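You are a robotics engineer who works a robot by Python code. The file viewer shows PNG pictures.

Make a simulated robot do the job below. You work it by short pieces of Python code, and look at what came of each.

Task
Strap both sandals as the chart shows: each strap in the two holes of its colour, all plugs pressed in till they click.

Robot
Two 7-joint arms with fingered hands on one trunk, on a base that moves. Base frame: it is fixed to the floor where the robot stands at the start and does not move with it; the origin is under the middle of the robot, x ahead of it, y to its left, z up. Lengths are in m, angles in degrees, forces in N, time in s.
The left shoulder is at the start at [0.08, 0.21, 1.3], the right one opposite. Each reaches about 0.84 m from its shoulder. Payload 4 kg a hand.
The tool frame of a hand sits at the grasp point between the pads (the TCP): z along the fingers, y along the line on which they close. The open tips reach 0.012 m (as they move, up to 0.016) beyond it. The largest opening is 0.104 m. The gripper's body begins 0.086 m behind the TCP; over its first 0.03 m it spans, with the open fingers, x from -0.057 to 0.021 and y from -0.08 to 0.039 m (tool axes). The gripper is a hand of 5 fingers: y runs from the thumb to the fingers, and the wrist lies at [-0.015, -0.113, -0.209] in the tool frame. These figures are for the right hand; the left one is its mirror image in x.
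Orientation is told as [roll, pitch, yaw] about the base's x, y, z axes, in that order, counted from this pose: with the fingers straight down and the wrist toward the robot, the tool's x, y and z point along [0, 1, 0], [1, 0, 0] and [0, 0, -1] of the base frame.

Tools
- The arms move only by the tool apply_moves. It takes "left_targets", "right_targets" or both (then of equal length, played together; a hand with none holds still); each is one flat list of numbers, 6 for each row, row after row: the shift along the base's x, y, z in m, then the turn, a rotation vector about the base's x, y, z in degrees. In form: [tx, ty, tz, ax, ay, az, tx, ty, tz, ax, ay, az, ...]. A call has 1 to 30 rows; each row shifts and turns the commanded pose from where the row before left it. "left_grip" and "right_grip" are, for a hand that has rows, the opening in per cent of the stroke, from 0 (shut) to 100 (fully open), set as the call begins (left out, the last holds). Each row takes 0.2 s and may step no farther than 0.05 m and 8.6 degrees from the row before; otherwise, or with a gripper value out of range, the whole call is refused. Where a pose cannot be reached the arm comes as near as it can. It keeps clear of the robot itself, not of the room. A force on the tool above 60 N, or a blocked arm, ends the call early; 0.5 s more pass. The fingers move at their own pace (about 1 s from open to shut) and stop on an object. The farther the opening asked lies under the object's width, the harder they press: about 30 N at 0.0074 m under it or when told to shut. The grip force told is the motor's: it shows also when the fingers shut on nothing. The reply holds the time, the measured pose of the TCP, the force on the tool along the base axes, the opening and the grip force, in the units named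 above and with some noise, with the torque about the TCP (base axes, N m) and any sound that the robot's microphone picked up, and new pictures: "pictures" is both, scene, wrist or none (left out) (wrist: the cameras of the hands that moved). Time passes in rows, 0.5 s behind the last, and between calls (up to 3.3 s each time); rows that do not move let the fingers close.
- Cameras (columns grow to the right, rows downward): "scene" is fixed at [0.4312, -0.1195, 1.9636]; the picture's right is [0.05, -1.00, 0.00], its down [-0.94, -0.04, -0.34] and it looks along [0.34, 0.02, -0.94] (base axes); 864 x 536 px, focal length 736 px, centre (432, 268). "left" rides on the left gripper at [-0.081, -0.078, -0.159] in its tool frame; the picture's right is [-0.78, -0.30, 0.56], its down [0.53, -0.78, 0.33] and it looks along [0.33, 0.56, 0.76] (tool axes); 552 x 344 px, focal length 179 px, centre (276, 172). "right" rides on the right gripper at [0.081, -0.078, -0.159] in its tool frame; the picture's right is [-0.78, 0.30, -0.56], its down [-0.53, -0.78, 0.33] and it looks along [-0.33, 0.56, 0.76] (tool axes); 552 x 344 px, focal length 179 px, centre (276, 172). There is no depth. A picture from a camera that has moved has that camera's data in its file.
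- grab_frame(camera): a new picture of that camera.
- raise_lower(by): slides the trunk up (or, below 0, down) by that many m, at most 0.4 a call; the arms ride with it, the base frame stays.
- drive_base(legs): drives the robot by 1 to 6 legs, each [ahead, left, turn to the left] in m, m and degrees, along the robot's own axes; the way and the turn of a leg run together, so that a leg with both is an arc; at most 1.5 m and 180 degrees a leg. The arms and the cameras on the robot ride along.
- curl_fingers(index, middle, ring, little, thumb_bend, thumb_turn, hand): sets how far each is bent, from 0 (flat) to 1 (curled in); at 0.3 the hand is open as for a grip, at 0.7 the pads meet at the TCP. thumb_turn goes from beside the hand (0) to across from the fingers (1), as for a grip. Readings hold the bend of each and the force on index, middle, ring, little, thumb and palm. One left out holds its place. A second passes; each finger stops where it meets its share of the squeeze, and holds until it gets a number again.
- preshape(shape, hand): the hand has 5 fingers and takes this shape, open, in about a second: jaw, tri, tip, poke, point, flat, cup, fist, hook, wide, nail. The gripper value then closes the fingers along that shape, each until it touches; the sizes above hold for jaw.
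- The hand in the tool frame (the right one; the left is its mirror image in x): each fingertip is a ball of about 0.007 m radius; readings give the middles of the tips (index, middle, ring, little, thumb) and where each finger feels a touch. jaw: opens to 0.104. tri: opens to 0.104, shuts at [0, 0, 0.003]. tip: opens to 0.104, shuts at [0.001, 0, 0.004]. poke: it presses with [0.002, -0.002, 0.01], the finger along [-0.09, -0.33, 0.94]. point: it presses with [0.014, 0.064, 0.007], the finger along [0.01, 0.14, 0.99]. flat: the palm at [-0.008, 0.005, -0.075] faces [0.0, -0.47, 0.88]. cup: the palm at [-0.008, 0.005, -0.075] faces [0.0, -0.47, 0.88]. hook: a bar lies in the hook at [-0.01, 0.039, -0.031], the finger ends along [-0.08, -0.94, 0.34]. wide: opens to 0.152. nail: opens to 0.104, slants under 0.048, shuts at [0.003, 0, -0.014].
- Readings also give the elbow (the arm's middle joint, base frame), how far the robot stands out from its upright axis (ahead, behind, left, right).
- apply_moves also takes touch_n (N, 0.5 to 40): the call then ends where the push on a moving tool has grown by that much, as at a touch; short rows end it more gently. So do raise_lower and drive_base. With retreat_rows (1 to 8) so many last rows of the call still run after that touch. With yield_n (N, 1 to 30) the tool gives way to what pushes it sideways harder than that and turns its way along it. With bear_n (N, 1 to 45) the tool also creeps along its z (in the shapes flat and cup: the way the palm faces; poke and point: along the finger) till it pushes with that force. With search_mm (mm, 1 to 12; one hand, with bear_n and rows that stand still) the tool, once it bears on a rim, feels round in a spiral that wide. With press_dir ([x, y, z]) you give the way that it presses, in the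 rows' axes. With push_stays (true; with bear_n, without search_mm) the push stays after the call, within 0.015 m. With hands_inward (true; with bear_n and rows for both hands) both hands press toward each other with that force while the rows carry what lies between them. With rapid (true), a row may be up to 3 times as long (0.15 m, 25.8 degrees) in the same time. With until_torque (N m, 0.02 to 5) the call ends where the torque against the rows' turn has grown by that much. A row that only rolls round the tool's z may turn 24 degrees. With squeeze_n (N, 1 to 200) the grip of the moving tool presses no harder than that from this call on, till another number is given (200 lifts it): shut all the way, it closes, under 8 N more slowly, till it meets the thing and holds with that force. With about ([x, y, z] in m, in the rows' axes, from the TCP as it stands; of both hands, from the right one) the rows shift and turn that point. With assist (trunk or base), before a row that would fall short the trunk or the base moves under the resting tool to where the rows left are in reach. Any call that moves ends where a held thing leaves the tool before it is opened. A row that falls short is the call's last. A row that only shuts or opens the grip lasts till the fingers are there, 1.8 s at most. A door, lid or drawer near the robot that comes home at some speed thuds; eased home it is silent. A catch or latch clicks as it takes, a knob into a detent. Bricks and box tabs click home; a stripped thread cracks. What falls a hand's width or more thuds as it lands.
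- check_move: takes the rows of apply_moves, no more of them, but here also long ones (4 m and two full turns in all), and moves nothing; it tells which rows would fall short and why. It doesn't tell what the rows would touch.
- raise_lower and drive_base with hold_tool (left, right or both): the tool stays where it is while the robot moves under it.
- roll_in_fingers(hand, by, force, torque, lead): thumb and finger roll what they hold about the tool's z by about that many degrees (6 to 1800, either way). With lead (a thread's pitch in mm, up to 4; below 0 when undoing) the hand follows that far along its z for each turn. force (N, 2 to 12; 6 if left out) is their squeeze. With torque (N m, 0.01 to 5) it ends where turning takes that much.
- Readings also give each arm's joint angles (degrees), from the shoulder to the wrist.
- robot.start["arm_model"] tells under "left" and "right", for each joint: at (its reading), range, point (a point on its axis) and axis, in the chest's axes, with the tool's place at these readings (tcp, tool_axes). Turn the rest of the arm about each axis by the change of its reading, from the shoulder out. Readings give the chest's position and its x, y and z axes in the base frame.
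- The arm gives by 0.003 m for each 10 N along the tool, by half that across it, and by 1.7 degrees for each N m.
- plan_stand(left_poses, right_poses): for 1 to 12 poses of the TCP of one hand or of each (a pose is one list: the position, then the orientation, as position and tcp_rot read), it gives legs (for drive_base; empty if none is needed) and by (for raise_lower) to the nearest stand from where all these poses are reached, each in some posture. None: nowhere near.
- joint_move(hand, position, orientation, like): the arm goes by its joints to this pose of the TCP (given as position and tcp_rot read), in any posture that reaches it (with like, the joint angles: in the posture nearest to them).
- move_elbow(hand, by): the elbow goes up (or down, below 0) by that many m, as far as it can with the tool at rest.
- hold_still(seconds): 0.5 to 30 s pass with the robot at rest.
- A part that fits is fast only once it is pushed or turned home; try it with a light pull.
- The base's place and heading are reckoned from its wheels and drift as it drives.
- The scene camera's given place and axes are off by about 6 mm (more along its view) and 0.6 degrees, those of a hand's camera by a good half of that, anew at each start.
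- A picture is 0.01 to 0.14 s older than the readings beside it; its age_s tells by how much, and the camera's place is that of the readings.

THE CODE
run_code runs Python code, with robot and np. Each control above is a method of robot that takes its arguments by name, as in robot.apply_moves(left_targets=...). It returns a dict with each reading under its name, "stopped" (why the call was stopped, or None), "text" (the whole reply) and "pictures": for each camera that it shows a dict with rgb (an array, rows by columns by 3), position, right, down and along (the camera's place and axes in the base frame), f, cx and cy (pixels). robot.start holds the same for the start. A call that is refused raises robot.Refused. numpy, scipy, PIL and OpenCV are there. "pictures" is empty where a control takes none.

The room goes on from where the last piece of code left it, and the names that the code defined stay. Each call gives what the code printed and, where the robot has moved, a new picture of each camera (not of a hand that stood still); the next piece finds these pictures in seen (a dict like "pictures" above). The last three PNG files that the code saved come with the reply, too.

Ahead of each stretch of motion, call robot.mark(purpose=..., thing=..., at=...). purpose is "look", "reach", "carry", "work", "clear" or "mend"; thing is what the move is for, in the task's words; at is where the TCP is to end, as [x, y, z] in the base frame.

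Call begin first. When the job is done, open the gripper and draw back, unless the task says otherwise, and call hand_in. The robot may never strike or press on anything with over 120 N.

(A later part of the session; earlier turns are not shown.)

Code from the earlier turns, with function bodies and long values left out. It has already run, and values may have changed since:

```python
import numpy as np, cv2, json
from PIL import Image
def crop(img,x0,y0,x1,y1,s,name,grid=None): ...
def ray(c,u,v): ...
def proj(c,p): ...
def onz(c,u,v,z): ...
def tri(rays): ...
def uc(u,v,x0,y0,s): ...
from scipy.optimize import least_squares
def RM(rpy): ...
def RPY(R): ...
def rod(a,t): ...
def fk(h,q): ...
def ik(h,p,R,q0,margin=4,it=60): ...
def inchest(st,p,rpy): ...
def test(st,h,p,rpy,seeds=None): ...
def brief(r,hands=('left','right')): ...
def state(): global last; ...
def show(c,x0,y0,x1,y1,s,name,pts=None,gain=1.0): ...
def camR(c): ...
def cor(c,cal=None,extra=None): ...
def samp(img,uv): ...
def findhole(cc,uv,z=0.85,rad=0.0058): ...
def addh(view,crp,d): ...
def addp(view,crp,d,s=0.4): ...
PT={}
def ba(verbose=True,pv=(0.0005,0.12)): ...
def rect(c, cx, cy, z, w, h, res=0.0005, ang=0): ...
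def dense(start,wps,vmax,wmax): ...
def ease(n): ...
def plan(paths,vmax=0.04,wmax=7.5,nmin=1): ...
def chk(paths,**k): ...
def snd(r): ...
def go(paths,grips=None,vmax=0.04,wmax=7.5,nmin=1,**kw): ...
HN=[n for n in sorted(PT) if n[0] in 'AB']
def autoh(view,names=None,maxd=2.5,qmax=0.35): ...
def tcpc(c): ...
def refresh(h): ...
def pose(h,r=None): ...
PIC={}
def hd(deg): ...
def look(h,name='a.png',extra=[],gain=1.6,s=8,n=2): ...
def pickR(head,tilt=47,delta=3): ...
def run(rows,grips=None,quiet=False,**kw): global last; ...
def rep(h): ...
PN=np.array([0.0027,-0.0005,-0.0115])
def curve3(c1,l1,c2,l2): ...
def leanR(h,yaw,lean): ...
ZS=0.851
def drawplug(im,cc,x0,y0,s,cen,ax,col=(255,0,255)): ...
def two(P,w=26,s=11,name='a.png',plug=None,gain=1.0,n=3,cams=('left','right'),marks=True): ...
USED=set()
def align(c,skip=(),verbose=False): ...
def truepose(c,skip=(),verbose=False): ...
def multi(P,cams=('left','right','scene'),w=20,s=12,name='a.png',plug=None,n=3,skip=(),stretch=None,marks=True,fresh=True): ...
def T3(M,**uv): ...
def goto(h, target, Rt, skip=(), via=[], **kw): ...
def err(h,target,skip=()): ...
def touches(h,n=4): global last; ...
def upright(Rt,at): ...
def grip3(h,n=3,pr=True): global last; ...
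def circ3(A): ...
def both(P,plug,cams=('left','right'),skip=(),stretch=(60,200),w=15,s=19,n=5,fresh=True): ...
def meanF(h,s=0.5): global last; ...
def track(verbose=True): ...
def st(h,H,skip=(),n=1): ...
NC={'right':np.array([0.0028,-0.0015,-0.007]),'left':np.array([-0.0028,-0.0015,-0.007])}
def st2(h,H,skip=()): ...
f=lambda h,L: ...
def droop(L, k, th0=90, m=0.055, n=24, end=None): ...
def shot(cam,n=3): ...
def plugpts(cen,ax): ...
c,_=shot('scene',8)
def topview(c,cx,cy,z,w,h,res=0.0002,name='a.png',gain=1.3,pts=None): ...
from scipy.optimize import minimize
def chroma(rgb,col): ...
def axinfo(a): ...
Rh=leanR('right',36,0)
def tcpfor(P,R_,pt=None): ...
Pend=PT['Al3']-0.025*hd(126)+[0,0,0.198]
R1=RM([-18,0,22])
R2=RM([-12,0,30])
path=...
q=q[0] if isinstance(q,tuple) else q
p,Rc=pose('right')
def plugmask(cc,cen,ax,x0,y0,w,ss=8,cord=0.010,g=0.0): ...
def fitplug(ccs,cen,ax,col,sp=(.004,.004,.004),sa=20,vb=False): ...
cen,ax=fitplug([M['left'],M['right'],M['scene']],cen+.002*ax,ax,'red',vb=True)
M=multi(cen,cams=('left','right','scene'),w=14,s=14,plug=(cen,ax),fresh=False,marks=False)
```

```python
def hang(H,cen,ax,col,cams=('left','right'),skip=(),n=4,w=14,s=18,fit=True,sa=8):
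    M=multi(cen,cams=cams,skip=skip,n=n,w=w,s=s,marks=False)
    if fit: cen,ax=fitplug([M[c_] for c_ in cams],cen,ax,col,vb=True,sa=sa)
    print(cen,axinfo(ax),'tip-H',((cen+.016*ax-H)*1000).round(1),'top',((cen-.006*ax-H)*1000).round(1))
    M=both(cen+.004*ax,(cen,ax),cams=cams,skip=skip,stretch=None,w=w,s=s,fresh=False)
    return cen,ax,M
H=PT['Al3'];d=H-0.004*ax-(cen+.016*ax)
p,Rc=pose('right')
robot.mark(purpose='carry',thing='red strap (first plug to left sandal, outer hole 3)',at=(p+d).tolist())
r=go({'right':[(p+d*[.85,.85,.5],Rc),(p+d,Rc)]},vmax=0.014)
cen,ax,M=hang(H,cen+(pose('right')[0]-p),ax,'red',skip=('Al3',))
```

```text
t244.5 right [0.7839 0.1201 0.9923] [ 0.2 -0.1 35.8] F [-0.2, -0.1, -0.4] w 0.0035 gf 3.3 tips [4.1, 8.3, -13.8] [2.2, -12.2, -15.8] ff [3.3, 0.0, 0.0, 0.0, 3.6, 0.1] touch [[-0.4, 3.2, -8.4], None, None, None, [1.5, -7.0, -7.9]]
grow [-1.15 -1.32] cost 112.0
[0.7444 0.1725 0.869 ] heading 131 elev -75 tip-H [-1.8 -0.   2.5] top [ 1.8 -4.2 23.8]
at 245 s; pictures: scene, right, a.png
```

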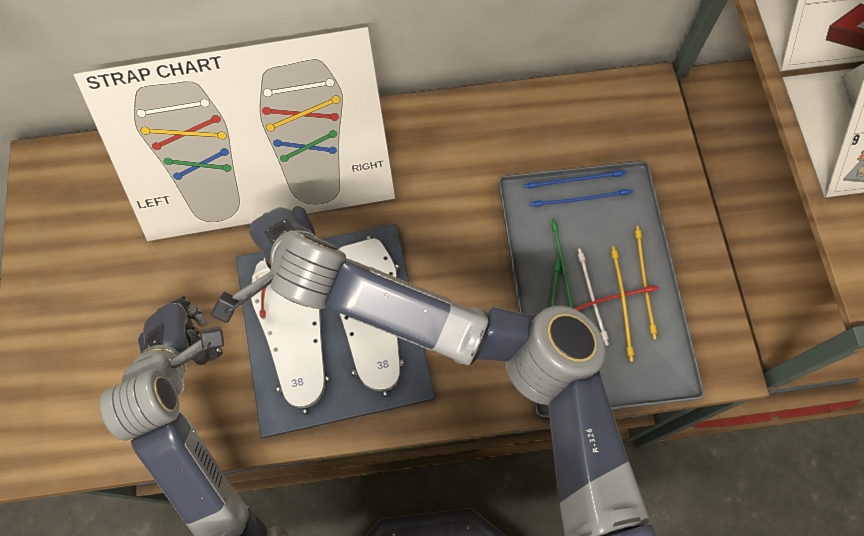

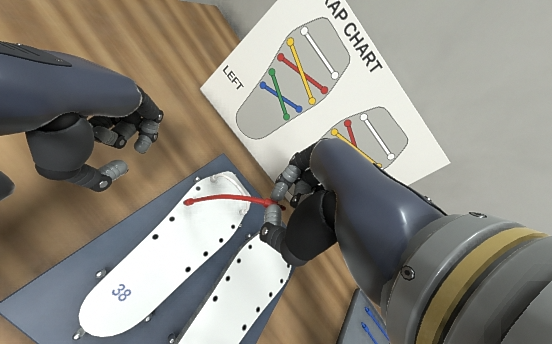

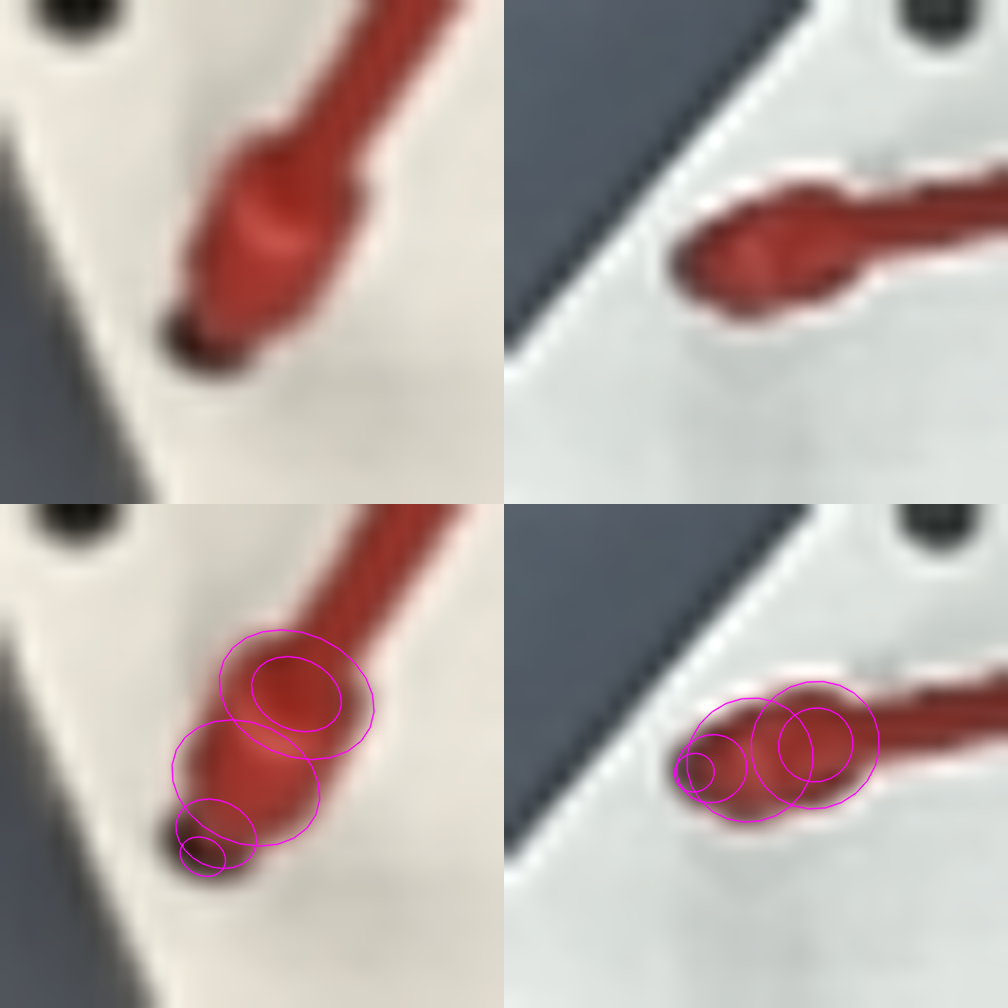

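```python
r=run({'right':[[0.0013,0.0003,-0.0005,0,0,0],[0,0,-0.0025,0,0,0],[-0.0003,0.0004,-0.003,0,0,0],[-0.002,0.003,-0.003,0,0,0],[-0.003,0.004,-0.002,0,0,0]]})
cen,ax,M=hang(H,H+[0,-0.001,0.011],np.array([-.05,.08,-1]),'red',skip=('Al3',))
```

```text
t246.4 right [0.7795 0.1282 0.9803] [ 0.2 -0.2 35.9] F [-0.2, 0.2, 0.6] w 0.0035 gf 2.9 tips [4.1, 8.3, -13.8] [2.2, -12.2, -15.8] ff [3.4, 0.0, 0.0, 0.1, 3.6, 0.0] touch [[0.1, 3.3, -7.8], None, None, None, [0.6, -6.7, -7.7]]
grow [-1.42 -2.5 ] cost 167.0
[0.7421 0.1774 0.8651] heading -50 elev -84 tip-H [-0.4  0.4 -1.8] top [-1.9  2.3 20. ]
at 246 s; pictures: scene, right, a.png
```

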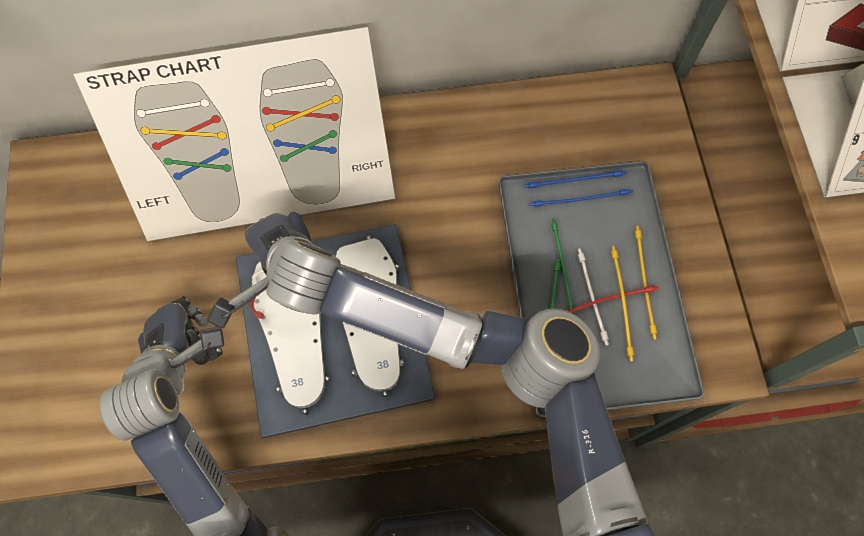

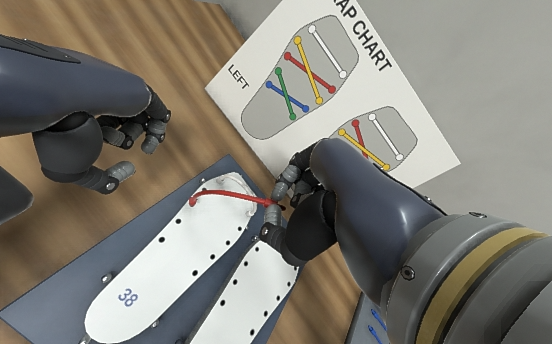

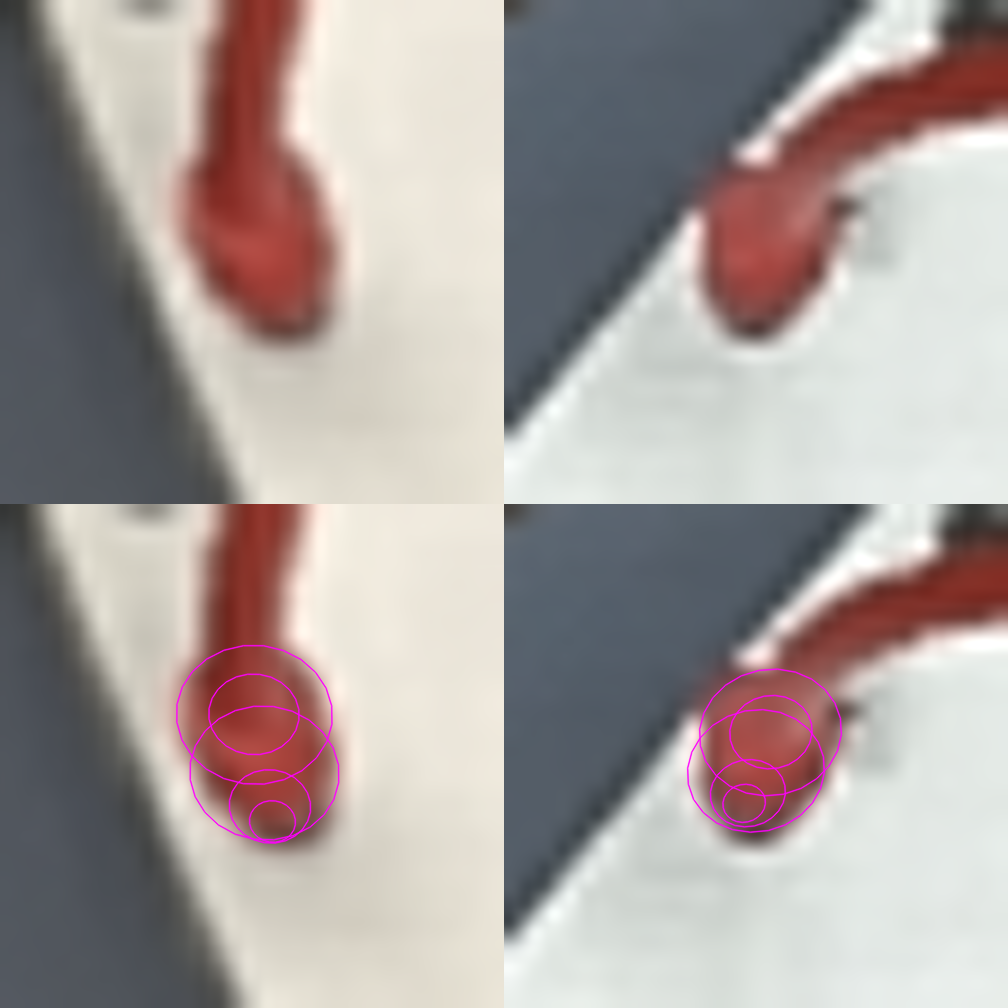

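```python
def elast(Lc,root=None,th0=None,tip=None,th1=None,k=2.2e-4,m=0.055,n=16,x0=None,sr=0.006,st=0.022):
    # plane coords (s toward the first hole, z up). root: collar centre in the pinch; th: direction of travel root->tip, deg from +s, up positive
    ds=Lc/n
    def geo(th):
        d=np.c_[np.cos(th),np.sin(th)];L=np.r_[sr,[ds]*n,st]
        return np.vstack([root,root+np.cumsum(d*L[:,None],0)])
    def E(th):
        P=geo(th);dth=np.diff(th);l=np.r_[ds/2,[ds]*(n-1),ds/2]
        e=0.5*k*(dth**2/l).sum()+ds*((P[1:n+1,1]+P[2:n+2,1])/2).sum()+m*(P[n+1,1]+0.009*np.sin(th[-1]))
        return e*1e3
    cons=[]
    if th0 is not None:cons.append({'type':'eq','fun':lambda th:th[0]-np.radians(th0)})
    if th1 is not None:cons.append({'type':'eq','fun':lambda th:th[-1]-np.radians(th1)})
    if tip is not None:cons.append({'type':'eq','fun':lambda th:(geo(th)[-1]-tip)*100})
    if x0 is None:x0=np.radians(np.linspace(th0 if th0 is not None else 20,-90,n+2))
    s=minimize(E,x0,constraints=cons,method='SLSQP',options=dict(maxiter=400,ftol=1e-10));th=s.x
    return th,geo(th),k*(th[1]-th[0])/(ds/2)*0.28
for th0 in(-20,-30,-40,-50):
    th,P,Mr=elast(0.137,np.zeros(2),th0);print(th0,'lower collar',(P[-2]+.006*np.array([np.cos(th[-1]),np.sin(th[-1])])).round(4),'tip ang',np.degrees(th[-1]).round(1),'root moment mNm',round(Mr*1e3,2))
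p,Rc=pose('right');pp=p+Rc@PN;print('now s,z',(pp-H)@hd(126),pp[2]-H[2],(pp-H)@hd(36))
for th0,s_,z_ in[(-35,-.058,.141),(-35,-.07,.135),(-25,-.08,.125),(-15,-.09,.11),(-5,-.10,.095),(-5,-.11,.085),(5,-.11,.085),(10,-.115,.07),(20,-.115,.06)]:
    th,P,Mr=elast(0.137,np.array([s_,z_]),th0,tip=np.array([0,-.003]));print(th0,s_,z_,'tip ang',np.degrees(th[-1]).round(1),'M',round(Mr*1e3,2),'zmax',P[:,1].max().round(3))
```

```text
-20 lower collar [ 0.0526 -0.131 ] tip ang -83.6 root moment mNm -1.95
-30 lower collar [ 0.046  -0.1357] tip ang -84.6 root moment mNm -1.71
-40 lower collar [ 0.039  -0.1396] tip ang -85.5 root moment mNm -1.44
-50 lower collar [ 0.0316 -0.143 ] tip ang -86.4 root moment mNm -1.17
now s,z -0.056710161727407865 0.14081981557950185 0.0006959956956130331
-35 -0.058 0.141 tip ang -93.8 M -0.49 zmax 0.141
-35 -0.07 0.135 tip ang -91.7 M -0.2 zmax 0.135
-25 -0.08 0.125 tip ang -91.5 M -0.23 zmax 0.125
-15 -0.09 0.11 tip ang -93.5 M -0.11 zmax 0.11
-5 -0.1 0.095 tip ang -91.0 M -0.06 zmax 0.095
-5 -0.11 0.085 tip ang -85.9 M 0.15 zmax 0.085
5 -0.11 0.085 tip ang -82.1 M -0.24 zmax 0.086
10 -0.115 0.07 tip ang -82.0 M -0.02 zmax 0.076
20 -0.115 0.06 tip ang -81.6 M -0.1 zmax 0.073
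at 246 s; pictures: none, as the robot has not moved
```

```python
def side(H,yaw,s_,z_,lean):
    R_=leanR('right',yaw,lean);return (tcpfor(H+s_*hd(yaw+90)+[0,0,z_],R_),R_)
def lpose(H,yaw,out,z_,lean,h='left'):
    R_=leanR(h,yaw,lean);return (tcpfor(H+out*hd(yaw+(90 if h=='left' else -90))+[0,0,z_],R_,NC[h]),R_)
def offs(h,skip=()): return pose(h)[0]-truepose(PIC[h],skip)[0]
USED.add('Al3')
oR=offs('right');oL=offs('left');print(oR*1000,oL*1000)
pr=[side(H,36,-.072,.130,10),side(H,36,-.088,.111,23),side(H,36,-.099,.090,35)]
path={'right':[(p_+oR,R_) for p_,R_ in pr],'left':[(lambda a:(a[0]+oL,a[1]))(lpose(H,36,0.032,0.029,8))]}
chk(path)
print('--- final left');chk({'right':path['right'],'left':[lpose(H,36,0.0,0.014,4)]})
```

```text
[-0.5435  1.1097 -0.9908] [ 1.3957 -0.9028 -0.1329]
right 6 rows; model err 0.0 q end [  4.  61. -53.  58.  66. -56.  22.] elbow [ 0.61 -0.31  1.02]
left 6 rows; model err 0.0 q end [ -1.  23.   6. 101.  -9. -87.  21.] elbow [0.38 0.11 0.89]
every row is in reach
left fingertips at the last pose, as now bent (base frame): [[0.739, 0.211, 0.886], [0.713, 0.213, 0.918], [0.7, 0.225, 0.925], [0.692, 0.234, 0.93], [0.712, 0.194, 0.888]]
right fingertips at the last pose, as now bent (base frame): [[0.808, 0.101, 0.942], [0.819, 0.067, 0.969], [0.828, 0.052, 0.965], [0.834, 0.04, 0.963], [0.793, 0.087, 0.943]]
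--- final left
right 6 rows; model err 0.0 q end [  4.  61. -53.  58.  66. -56.  22.] elbow [ 0.61 -0.31  1.02]
left 6 rows; model err 0.0 q end [ -6.  25.   4.  96. -15. -85.  26.] elbow [0.39 0.1  0.9 ]
every row is in reach
left fingertips at the last pose, as now bent (base frame): [[0.756, 0.186, 0.872], [0.732, 0.186, 0.905], [0.719, 0.198, 0.913], [0.711, 0.206, 0.918], [0.73, 0.168, 0.873]]
right fingertips at the last pose, as now bent (base frame): [[0.808, 0.101, 0.942], [0.819, 0.067, 0.969], [0.828, 0.052, 0.965], [0.834, 0.04, 0.963], [0.793, 0.087, 0.943]]
at 246 s; pictures: scene
```

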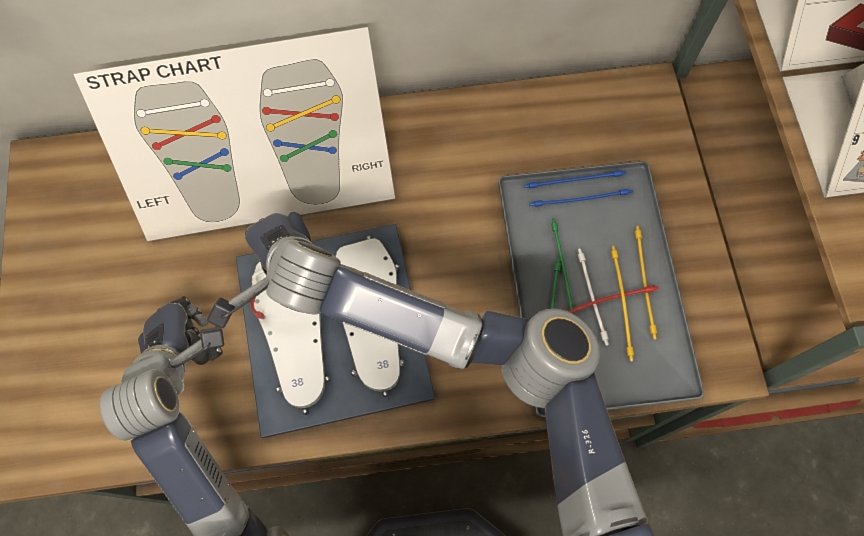

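```python
def caps(h,p,R_):
    m=1 if h=='right' else -1;T=lambda x,y,z:p+R_@np.array([m*x,y,z])
    return [(T(.086,-.086,-.171),T(.086,-.086,-.171),.03),(T(.081,-.09,-.175),T(0,-.11,-.2),.012),(T(-.015,-.113,-.209),T(-.015,-.113,-.209),.055),(T(-.017,-.01,-.085),T(-.017,-.08,-.17),.042),(T(-.015,.03,-.07),T(0,.03,-.025),.02),(T(0,-.04,-.07),T(0,-.035,-.02),.015)]
def clear2(pl,Rl,pr_,Rr):
    t=np.linspace(0,1,7)[:,None];best=9
    for a0,a1,ra in caps('left',pl,Rl):
        for b0,b1,rb in caps('right',pr_,Rr):
            A=a0+(a1-a0)*t;B=b0+(b1-b0)*t;best=min(best,np.linalg.norm(A[:,None]-B[None],axis=2).min()-ra-rb)
    return best
def clearance(paths,**k):
    pl=plan(paths,**k);n=len(next(iter(pl.values()))[1]);g=lambda h,i:(pl[h][1][i],pl[h][2][i]) if h in pl else pose(h)
    return np.array([clear2(*g('left',i),*g('right',i)) for i in range(n)]).round(3)
print(clearance(path,vmax=0.015,wmax=5), clear2(*lpose(H,36,0,0.014,4),*path['right'][-1]))
robot.mark(purpose='reach',thing='red strap plug in left sandal, outer hole 3',at=lpose(H,36,0.0,0.0245,4)[0].tolist())
r=go(path,vmax=0.015,wmax=5)
cen,ax,M=hang(H,H+[0,0,0.013],np.array([0,0,-1.]),'red')
```

```text
[0.002 0.007 0.017 0.025 0.033 0.04  0.046 0.05  0.052] 0.03752405229330122
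t249.1 right [0.7983 0.0999 0.9305] [34.9  0.1 36.3] F [-1.2, 0.6, -0.4] w 0.0035 gf 3.0 tips [4.1, 8.3, -13.8] [2.2, -12.2, -15.8] ff [3.4, 0.0, 0.0, 0.0, 3.5, 0.1] touch [[-0.2, 3.1, -8.0], None, None, None, [0.9, -8.0, -8.1]]
t249.1 left [0.7251 0.2037 0.8733] [-7.9  0.2 36. ] F [0.0, 0.1, 0.5] w 0.0166 gf 0.2 tips [-3.1, 16.0, -13.3] [-2.5, -16.2, -15.2] ff [0.1, 0.0, 0.1, 0.0, 0.1, 0.1] touch None
grow [-1.17 -1.41] cost 271.0
[0.7421 0.1776 0.8649] heading 28 elev -85 tip-H [-0.3  2.7 -2.1] top [-2.   1.8 19.9]
at 249 s; pictures: scene, right, left, a.png
```

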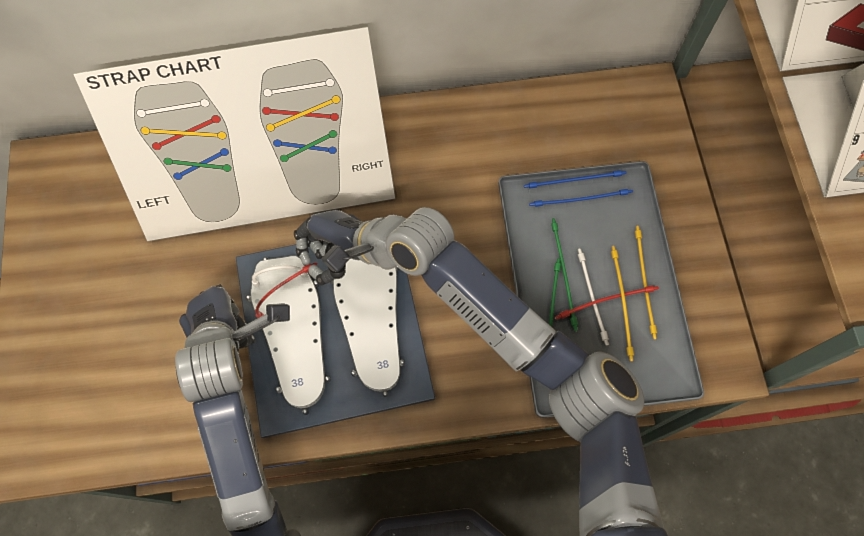

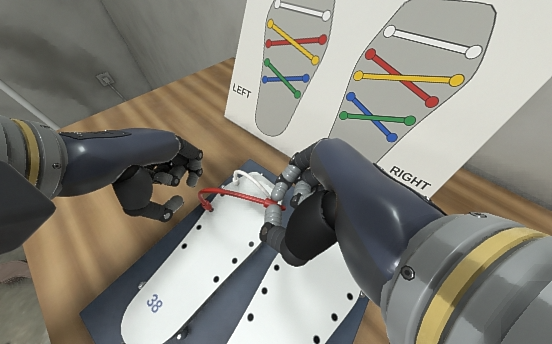

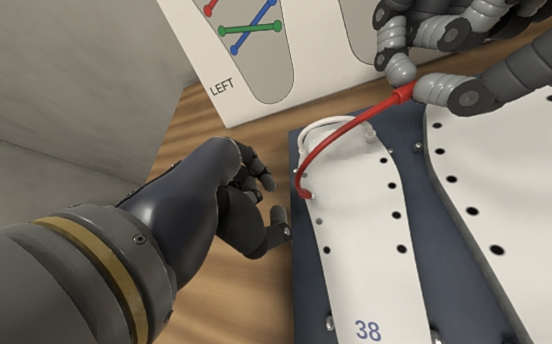

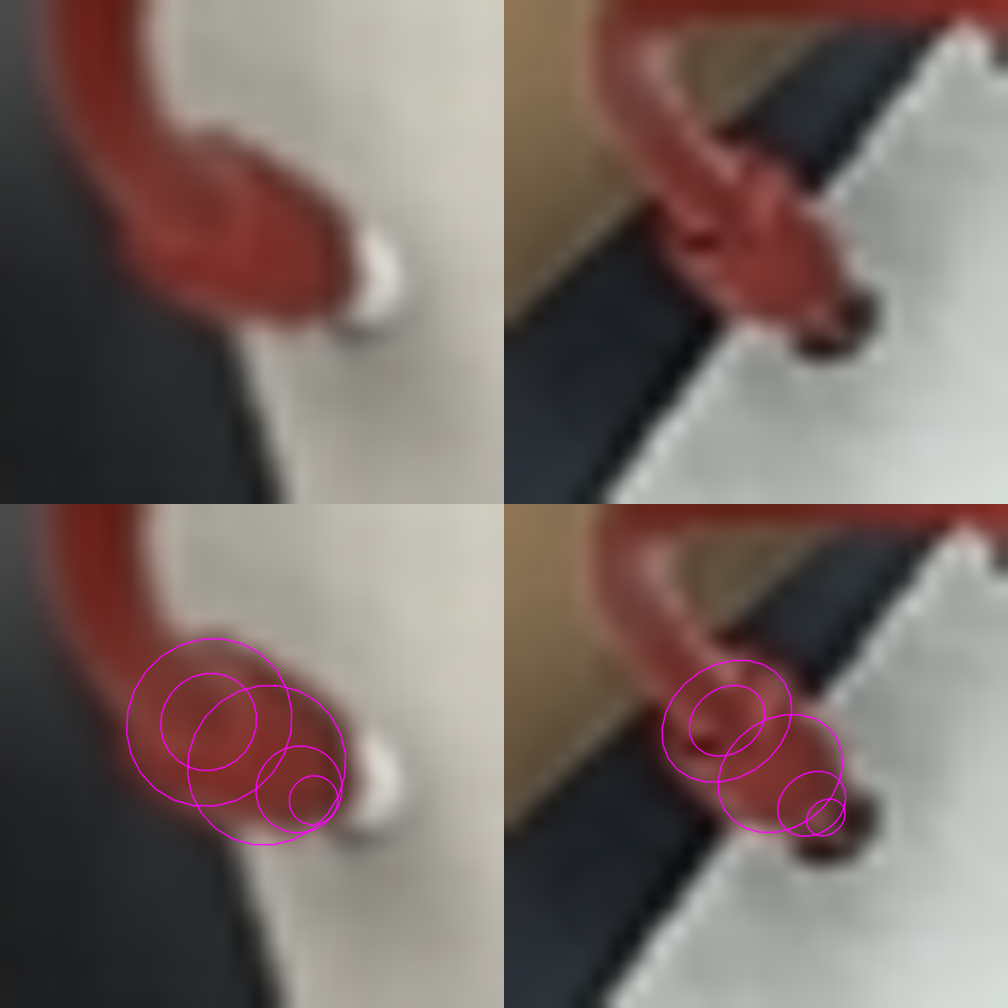

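```python
top=cen-.006*ax;tip=cen+.016*ax
oL=offs('left');RLp=leanR('left',36,2)
tgt=top-0.0042*ax
r=go({'left':[(tcpfor(tgt+0.010*hd(126)+[0,0,.001],RLp,NC['left'])+oL,RLp),(tcpfor(tgt,RLp,NC['left'])+oL,RLp)]},vmax=0.01)
st2('left',H)
r=run({'left':[[0]*6]*3},grips={'left':0},squeeze_n=3)
st2('left',H)
cen,ax,M=hang(H,cen,ax,'red',fit=False)
```

```text
t250.8 left [0.7409 0.1801 0.8683] [-2.2 -0.  36. ] F [-0.5, 0.8, -0.2] w 0.0166 gf 0.0 tips [-3.1, 16.0, -13.3] [-2.5, -16.2, -15.2] ff [0.1, 0.0, 0.1, 0.0, 0.0, 0.1] touch None
t 250.8 F [-0.5, 0.8, -0.2] ff [0.1, 0.0, 0.1, 0.0, 0.0, 0.1] nail-H [-3.2  2.3 24.1] tips [-3.1, 16.0, -13.3] [-2.5, -16.2, -15.2] touch None
t252.3 left [0.741  0.18   0.8679] [-2.2 -0.  36. ] F [0.17, 0.27, 0.23] w 0.0001 gf 3.3 tips [-4.6, 4.8, -12.3] [-3.5, -11.1, -15.1] ff [0.2, 0.0, 0.1, 0.1, 0.0, 0.0] touch None
t 252.3 F [0.17, 0.27, 0.23] ff [0.2, 0.0, 0.1, 0.1, 0.0, 0.0] nail-H [-3.2  2.3 23.3] tips [-4.6, 4.8, -12.3] [-3.5, -11.1, -15.1] touch None
[0.7421 0.1776 0.8649] heading 28 elev -85 tip-H [-0.3  2.7 -2.1] top [-2.   1.8 19.9]
at 252 s; pictures: scene, left, a.png
```

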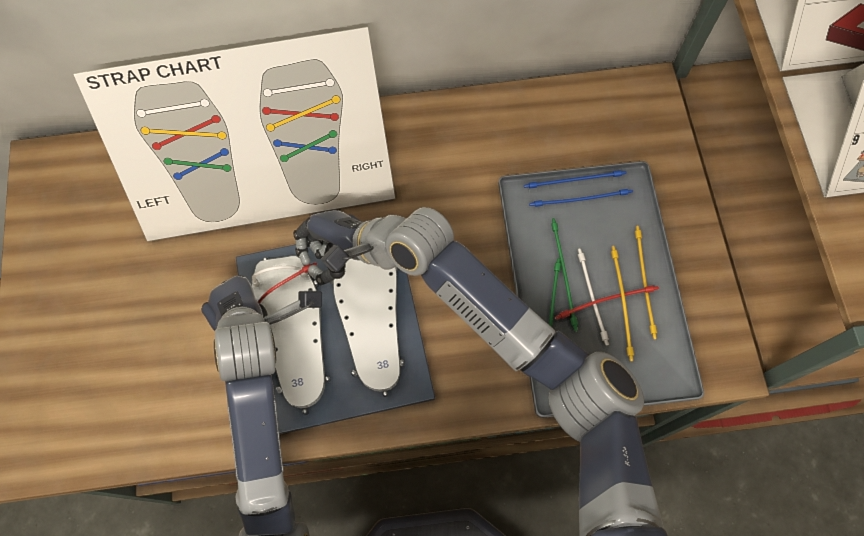

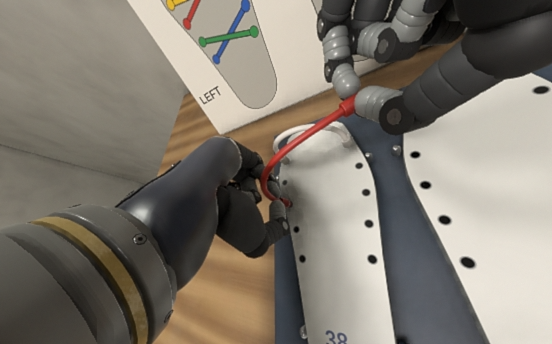

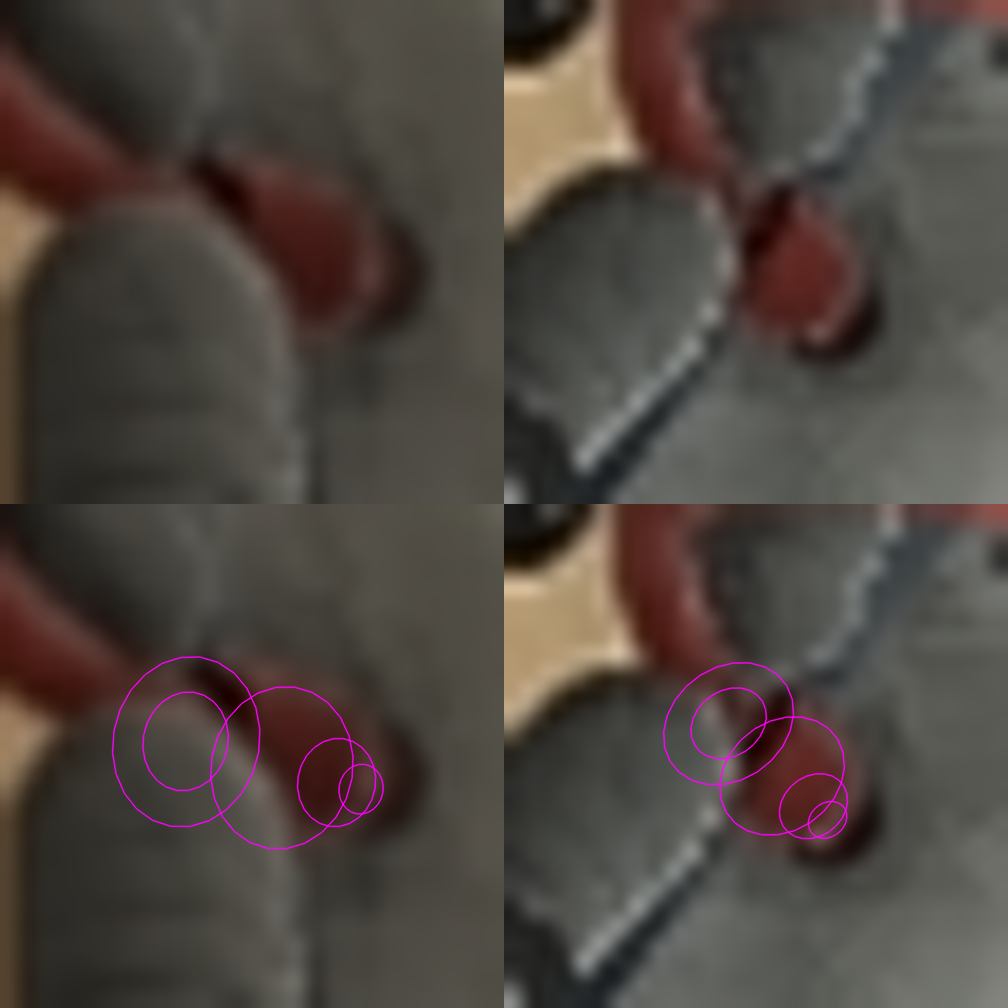

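```python
robot.mark(purpose='work',thing='red strap plug, left sandal outer hole 3 (press till it clicks)',at=lpose(H,36,0.0,0.013,2)[0].tolist())
r=run({'left':[[0.0025,-0.0018,0,0,0,0]]},quiet=True)
st2('left',H)
r=run({'left':[[0]*6]*7},bear_n=16,press_dir=[0,0,-1])
st2('left',H)
cen,ax,M=hang(H,H+[0,0,.006],np.array([0,0,-1.]),'red',fit=False)
```

```text
t 252.8 F [0.9, 0.1, 0.8] ff [0.1, 0.1, 0.0, 0.0, 0.0, 0.0] nail-H [-1.4  1.  22.9] tips [-4.8, 4.3, -13.6] [-3.5, -11.1, -15.1] touch None
t254.4 left [0.7436 0.1798 0.856 ] [-2.5 -0.7 36. ] F [-0.16, 0.16, 8.42] w 0.0025 gf 2.7 tips [-3.6, 5.3, -13.7] [-2.8, -10.7, -16.2] ff [5.7, 0.0, 0.0, 0.0, 5.9, 0.0] touch [[-5.7, 1.2, -8.4], None, None, None, [0.5, -4.9, -8.2]]
   >>  {'heard': 'snap'}
t 254.4 F [-0.16, 0.16, 8.42] ff [5.7, 0.0, 0.0, 0.0, 5.9, 0.0] nail-H [-0.4  0.4 12.2] tips [-3.6, 5.3, -13.7] [-2.8, -10.7, -16.2] touch [[-5.7, 1.2, -8.4], None, None, None, [0.5, -4.9, -8.2]]
[0.7436 0.1756 0.857 ] heading 0 elev -90 tip-H [  0.   0. -10.] top [ 0.  0. 12.]
at 254 s; pictures: scene, left, a.png
```

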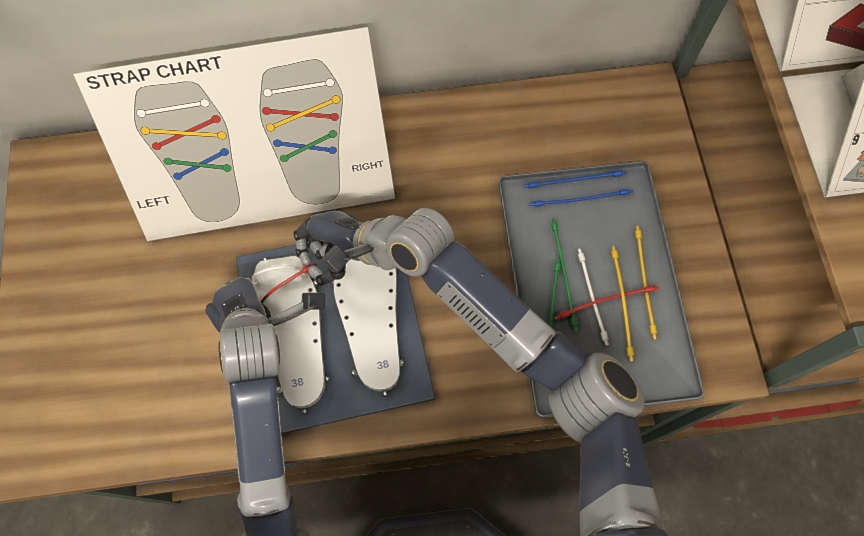

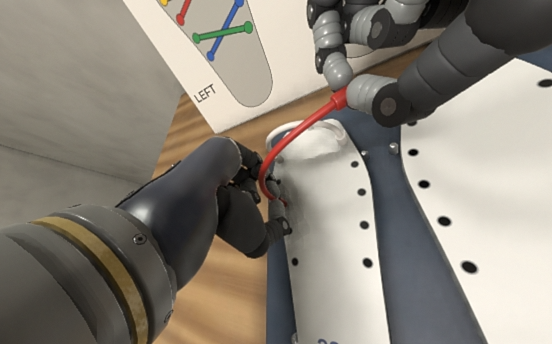

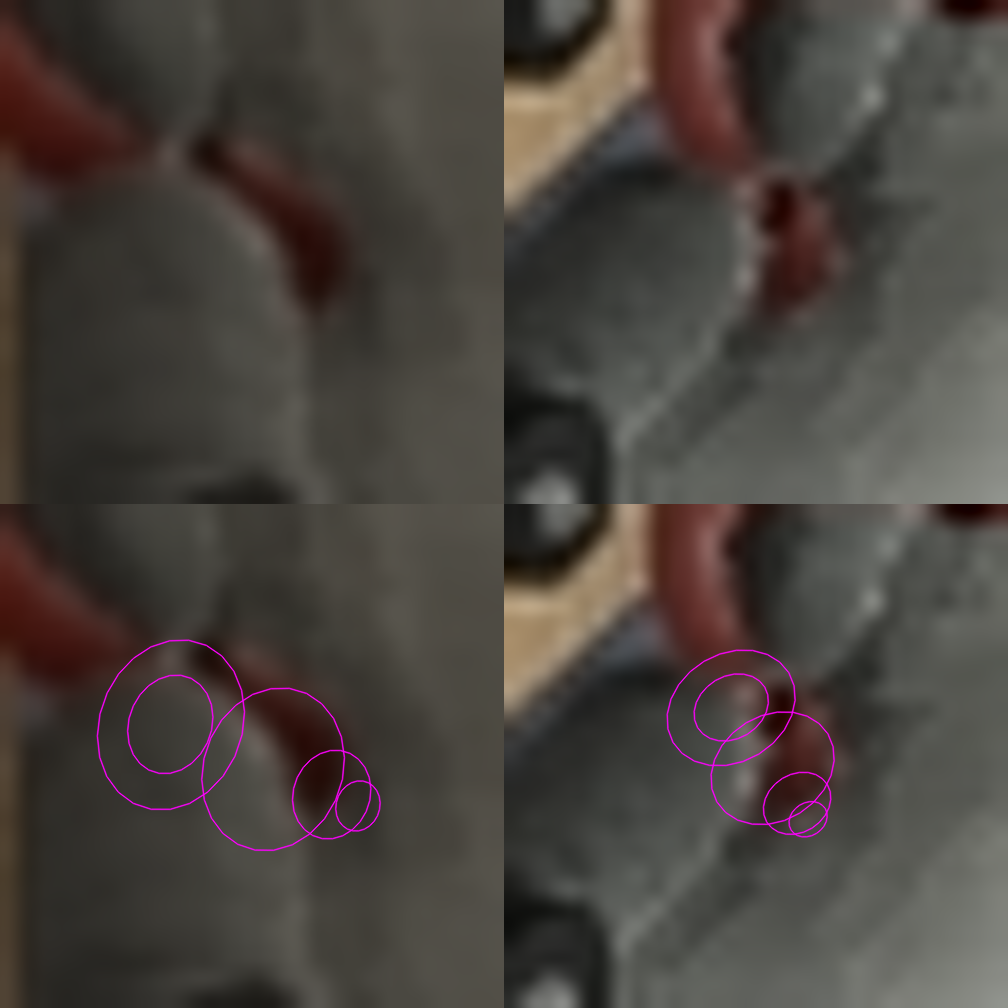

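```python
H2=PT['Ar2'];D=np.linalg.norm((H2-H)[:2]);print(D,np.degrees(np.arctan2(*(H-H2)[[1,0]])))
for k in(2.2e-4,3.2e-4):
  for th0 in(10,30,45,60,75,90):
    a=np.radians(th0);root=np.array([-D+.016*np.cos(a),.016*np.sin(a)+.001])
    th,P,Mr=elast(0.137,root,th0,tip=np.array([0,-.010]),th1=-90,k=k,x0=np.radians(np.r_[np.linspace(th0,80,4),np.linspace(70,-90,14)]));print(k,th0,'M',round(Mr*1e3,2),'zmax',P[:,1].max().round(3),'max ang',np.degrees(th.max()).round())
chk({'right':[side(H,36,-.085,.06,40),side(H,36,-.078,.018,40)]})
```

```text
0.08394828614683994 125.32691624820724
0.00022 10 M 3.15 zmax 0.061 max ang 74.0
0.00022 30 M 2.37 zmax 0.064 max ang 67.0
0.00022 45 M 1.57 zmax 0.066 max ang 64.0
0.00022 60 M 0.67 zmax 0.066 max ang 65.0
0.00022 75 M -0.33 zmax 0.065 max ang 75.0
0.00022 90 M -1.42 zmax 0.063 max ang 90.0
0.00032 10 M 4.69 zmax 0.061 max ang 74.0
0.00032 30 M 3.51 zmax 0.064 max ang 67.0
0.00032 45 M 2.33 zmax 0.066 max ang 64.0
0.00032 60 M 0.99 zmax 0.066 max ang 65.0
0.00032 75 M -0.48 zmax 0.065 max ang 75.0
0.00032 90 M -2.08 zmax 0.063 max ang 90.0
right 2 rows; model err 0.0 q end [ -0.  53. -50.  50.  70. -47.  11.] elbow [ 0.58 -0.29  0.99]
every row is in reach
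right fingertips at the last pose, as now bent (base frame): [[0.799, 0.118, 0.87], [0.811, 0.082, 0.893], [0.819, 0.067, 0.888], [0.825, 0.055, 0.885], [0.784, 0.104, 0.871]]
at 254 s; pictures: scene
```

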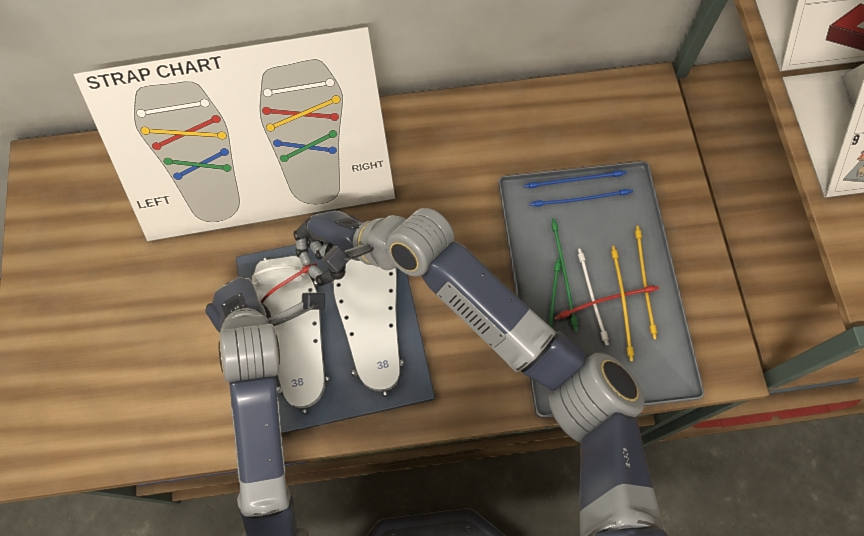

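```python
robot.mark(purpose='work',thing='red strap plug (light pull check)',at=(pose('left')[0]+[0,0,.005]).tolist())
r=run({'left':[[0,0,0.006,0,0,0]]*2+[[0,0,0.002,0,0,0]]},quiet=True);st2('left',H)
p,Rc=pose('left')
SB=lpose(PT['Al2'],-15,0.075,0.06,20)
pathL={'left':[(p+0.004*hd(126)+[0,0,0.003],Rc),(p+0.025*hd(126)+[0,0,0.02],leanR('left',30,6)),SB]}
chk(pathL);print(clearance(pathL))
robot.mark(purpose='clear',thing='red strap plug',at=SB[0].tolist())
r=go(pathL,grips={'left':16},vmax=0.02)
M=both(H+[0,0,.006],(H+[0,0,.006],np.array([0,0,-1.])),stretch=None,w=14,s=14,n=3)
```

```text
t 255.6 F [-0.8, -1.2, -1.2] ff [0.1, 0.0, 0.1, 0.1, 0.1, 0.1] nail-H [-1.   0.4 16.4] tips [-4.2, 6.4, -12.0] [-3.4, -10.8, -15.1] touch None
left 9 rows; model err 0.0 q end [ 26.  53.  -4.  56.  42. -92. -33.] elbow [0.47 0.23 0.98]
every row is in reach
left fingertips at the last pose, as now bent (base frame): [[0.795, 0.258, 0.917], [0.792, 0.287, 0.951], [0.795, 0.305, 0.952], [0.797, 0.317, 0.954], [0.779, 0.266, 0.92]]
[0.035 0.037 0.054 0.074 0.097 0.119 0.121 0.121 0.119 0.118]
t258.3 left [0.7895 0.2619 0.9033] [-19.8  -0.1 -14.9] F [-0.7, -0.4, -0.1] w 0.0163 gf 0.0 tips [-2.8, 14.9, -13.7] [-2.8, -16.7, -15.2] ff [0.0, 0.0, 0.1, 0.1, 0.1, 0.1] touch None
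at 258 s; pictures: scene, left, a.png
```

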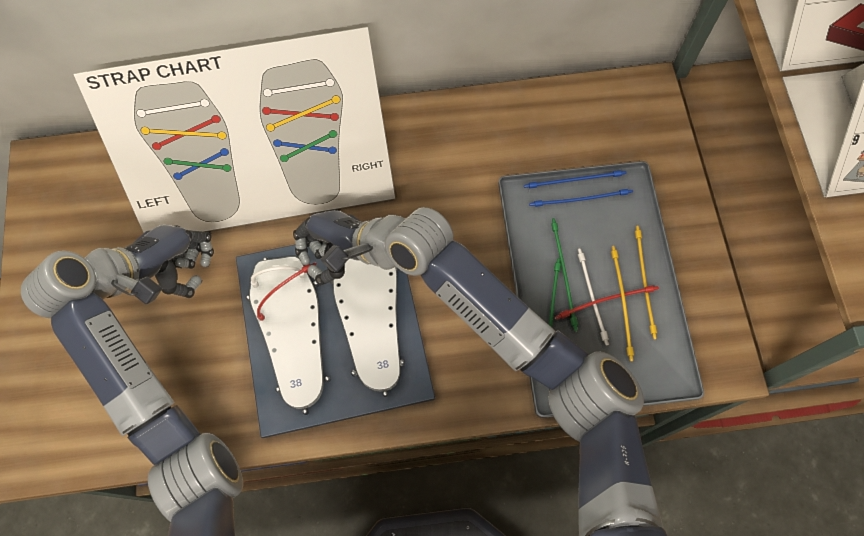

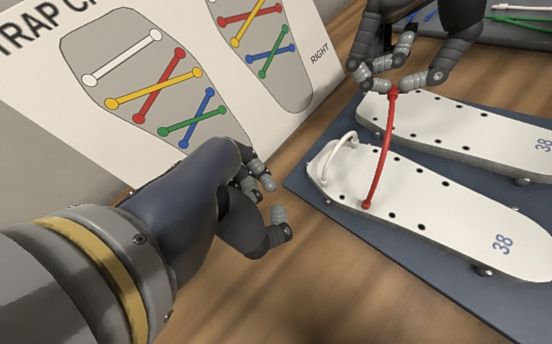

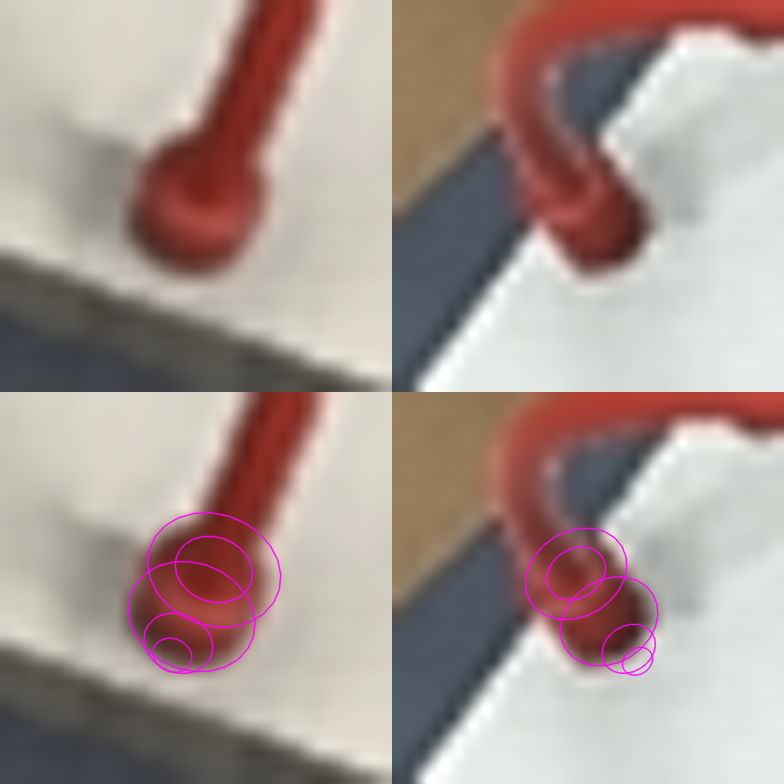

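```python
track();H=PT['Al3'];H2=PT['Ar2']
PP=np.array([0.0005,-0.0023,-0.0081])
oR=offs('right')
def rpose(P,yaw,lean,pt):
    R_=leanR('right',yaw,lean);return (tcpfor(P,R_,pt)+oR,R_)
u=hd(125)
path={'right':[rpose(H2+0.002*u+[0,0,.06],30,35,PP),rpose(H2+0.012*u+[0,0,.036],24,35,PP),rpose(H2+0.008*u+[0,0,.022],22,38,PP)]}
chk(path)
robot.mark(purpose='carry',thing='red strap second plug to left sandal inner hole 2',at=path['right'][-1][0].tolist())
r=go(path,vmax=0.012,grips={'right':0},squeeze_n=2.5)
pt,Rt=truepose(PIC['right']);pp=pt+Rt@PP
a=np.radians(55);ax=-np.cos(a)*u-np.array([0,0,np.sin(a)])
M=multi(pp,cams=('left','right','scene'),w=25,s=8,n=4,plug=(pp,ax),marks=False)
```

```text
A 6 holes; shift [-0.2  2. ] turn -0.24; B 8 holes; shift [0. 0.] turn 0.01; 
right 3 rows; model err 0.0 q end [  3.  50. -56.  64.  46. -45.  45.] elbow [ 0.58 -0.31  0.98]
every row is in reach
right fingertips at the last pose, as now bent (base frame): [[0.795, 0.119, 0.879], [0.798, 0.083, 0.903], [0.803, 0.066, 0.899], [0.806, 0.053, 0.896], [0.777, 0.11, 0.88]]
t260.2 right [0.7866 0.1224 0.867 ] [38.  -0.2 21.9] F [-0.6, -0.1, 1.0] w 0.0037 gf 2.1 tips [4.1, 8.3, -13.8] [2.2, -12.2, -15.8] ff [3.6, 0.1, 0.0, 0.0, 3.7, 0.0] touch [[0.8, 2.6, -8.5], None, None, None, [1.0, -6.9, -8.7]]
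at 260 s; pictures: scene, right, a.png
```

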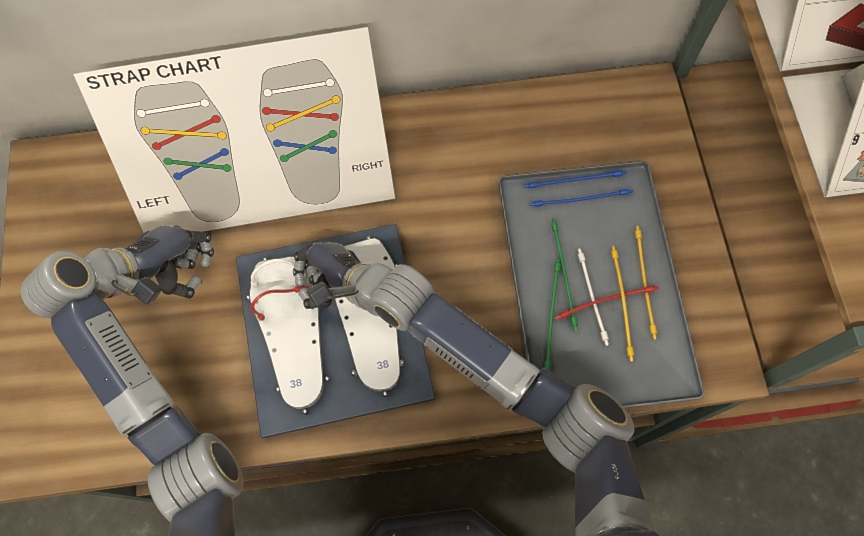

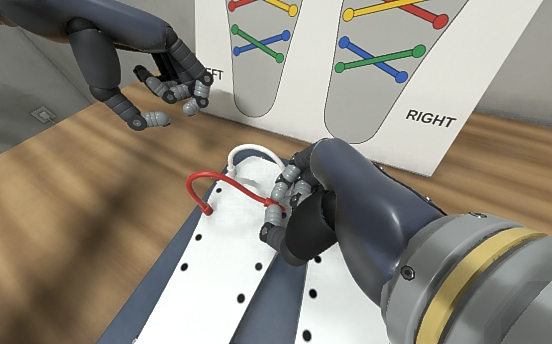

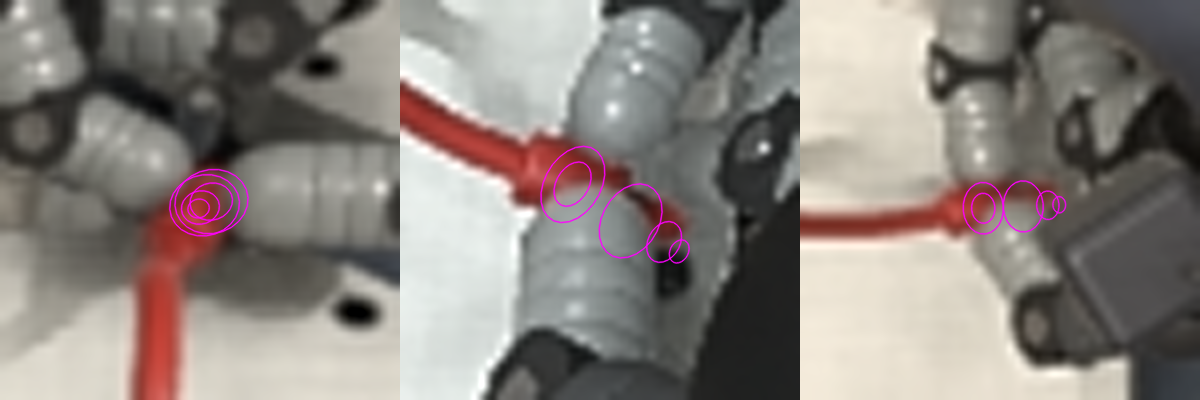

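```python
TV=topview(c,0.77,0.07,ZS-0.008,0.3,0.24,res=0.0003,gain=1.15,pts=[PT[n] for n in HN]+[H+s_*hd(a_) for a_ in(-54,-65,-75) for s_ in (.10,.11,.12)])
def restpose(Lc,zf,k=2.7e-4):
    out=[]
    for s_ in np.arange(0.07,0.15,0.005):
        th,P,Mr=elast(Lc,np.array([-s_,zf]),None,tip=np.array([0,-.010]),th1=-90,k=k,sr=0.022,x0=np.radians(np.r_[np.linspace(60,60,4),np.linspace(50,-90,14)]))
        n=16;ds=Lc/n;l=np.r_[ds/2,[ds]*(n-1),ds/2]
        e=0.5*k*(np.diff(th)**2/l).sum()+ds*((P[1:n+1,1]+P[2:n+2,1])/2).sum()+0.055*(P[0,1]+0.013*np.sin(th[0]))
        out.append((s_,np.degrees(th[0]),e*0.28))
    o=np.array(out);return np.c_[o[:,:2],-np.gradient(o[:,2],o[:,0])]
print(restpose(.137,0).round(3).T);print(restpose(.137,-.019).round(3).T)
```

```text
[[ 0.07   0.075  0.08   0.085  0.09   0.095  0.1    0.105  0.11   0.115  0.12   0.125  0.13   0.135  0.14   0.145]
 [91.877 87.347 82.872 78.423 73.974 69.496 64.959 60.333 55.581 50.664 45.535 40.141 34.437 28.415 22.216 16.347]
 [ 0.041  0.04   0.039  0.038  0.036  0.035  0.033  0.031  0.028  0.024  0.019  0.013  0.003 -0.014 -0.047 -0.07 ]]
[[ 0.07   0.075  0.08   0.085  0.09   0.095  0.1    0.105  0.11   0.115  0.12   0.125  0.13   0.135  0.14   0.145]
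 [96.341 91.71  87.099 82.49  77.859 73.182 68.432 63.581 58.595 53.438 48.074 42.48  36.672 30.784 25.177 20.372]
 [ 0.032  0.032  0.031  0.03   0.029  0.027  0.025  0.022  0.018  0.013  0.007 -0.004 -0.02  -0.051 -0.119 -0.165]]
at 260 s; pictures: a.png
```

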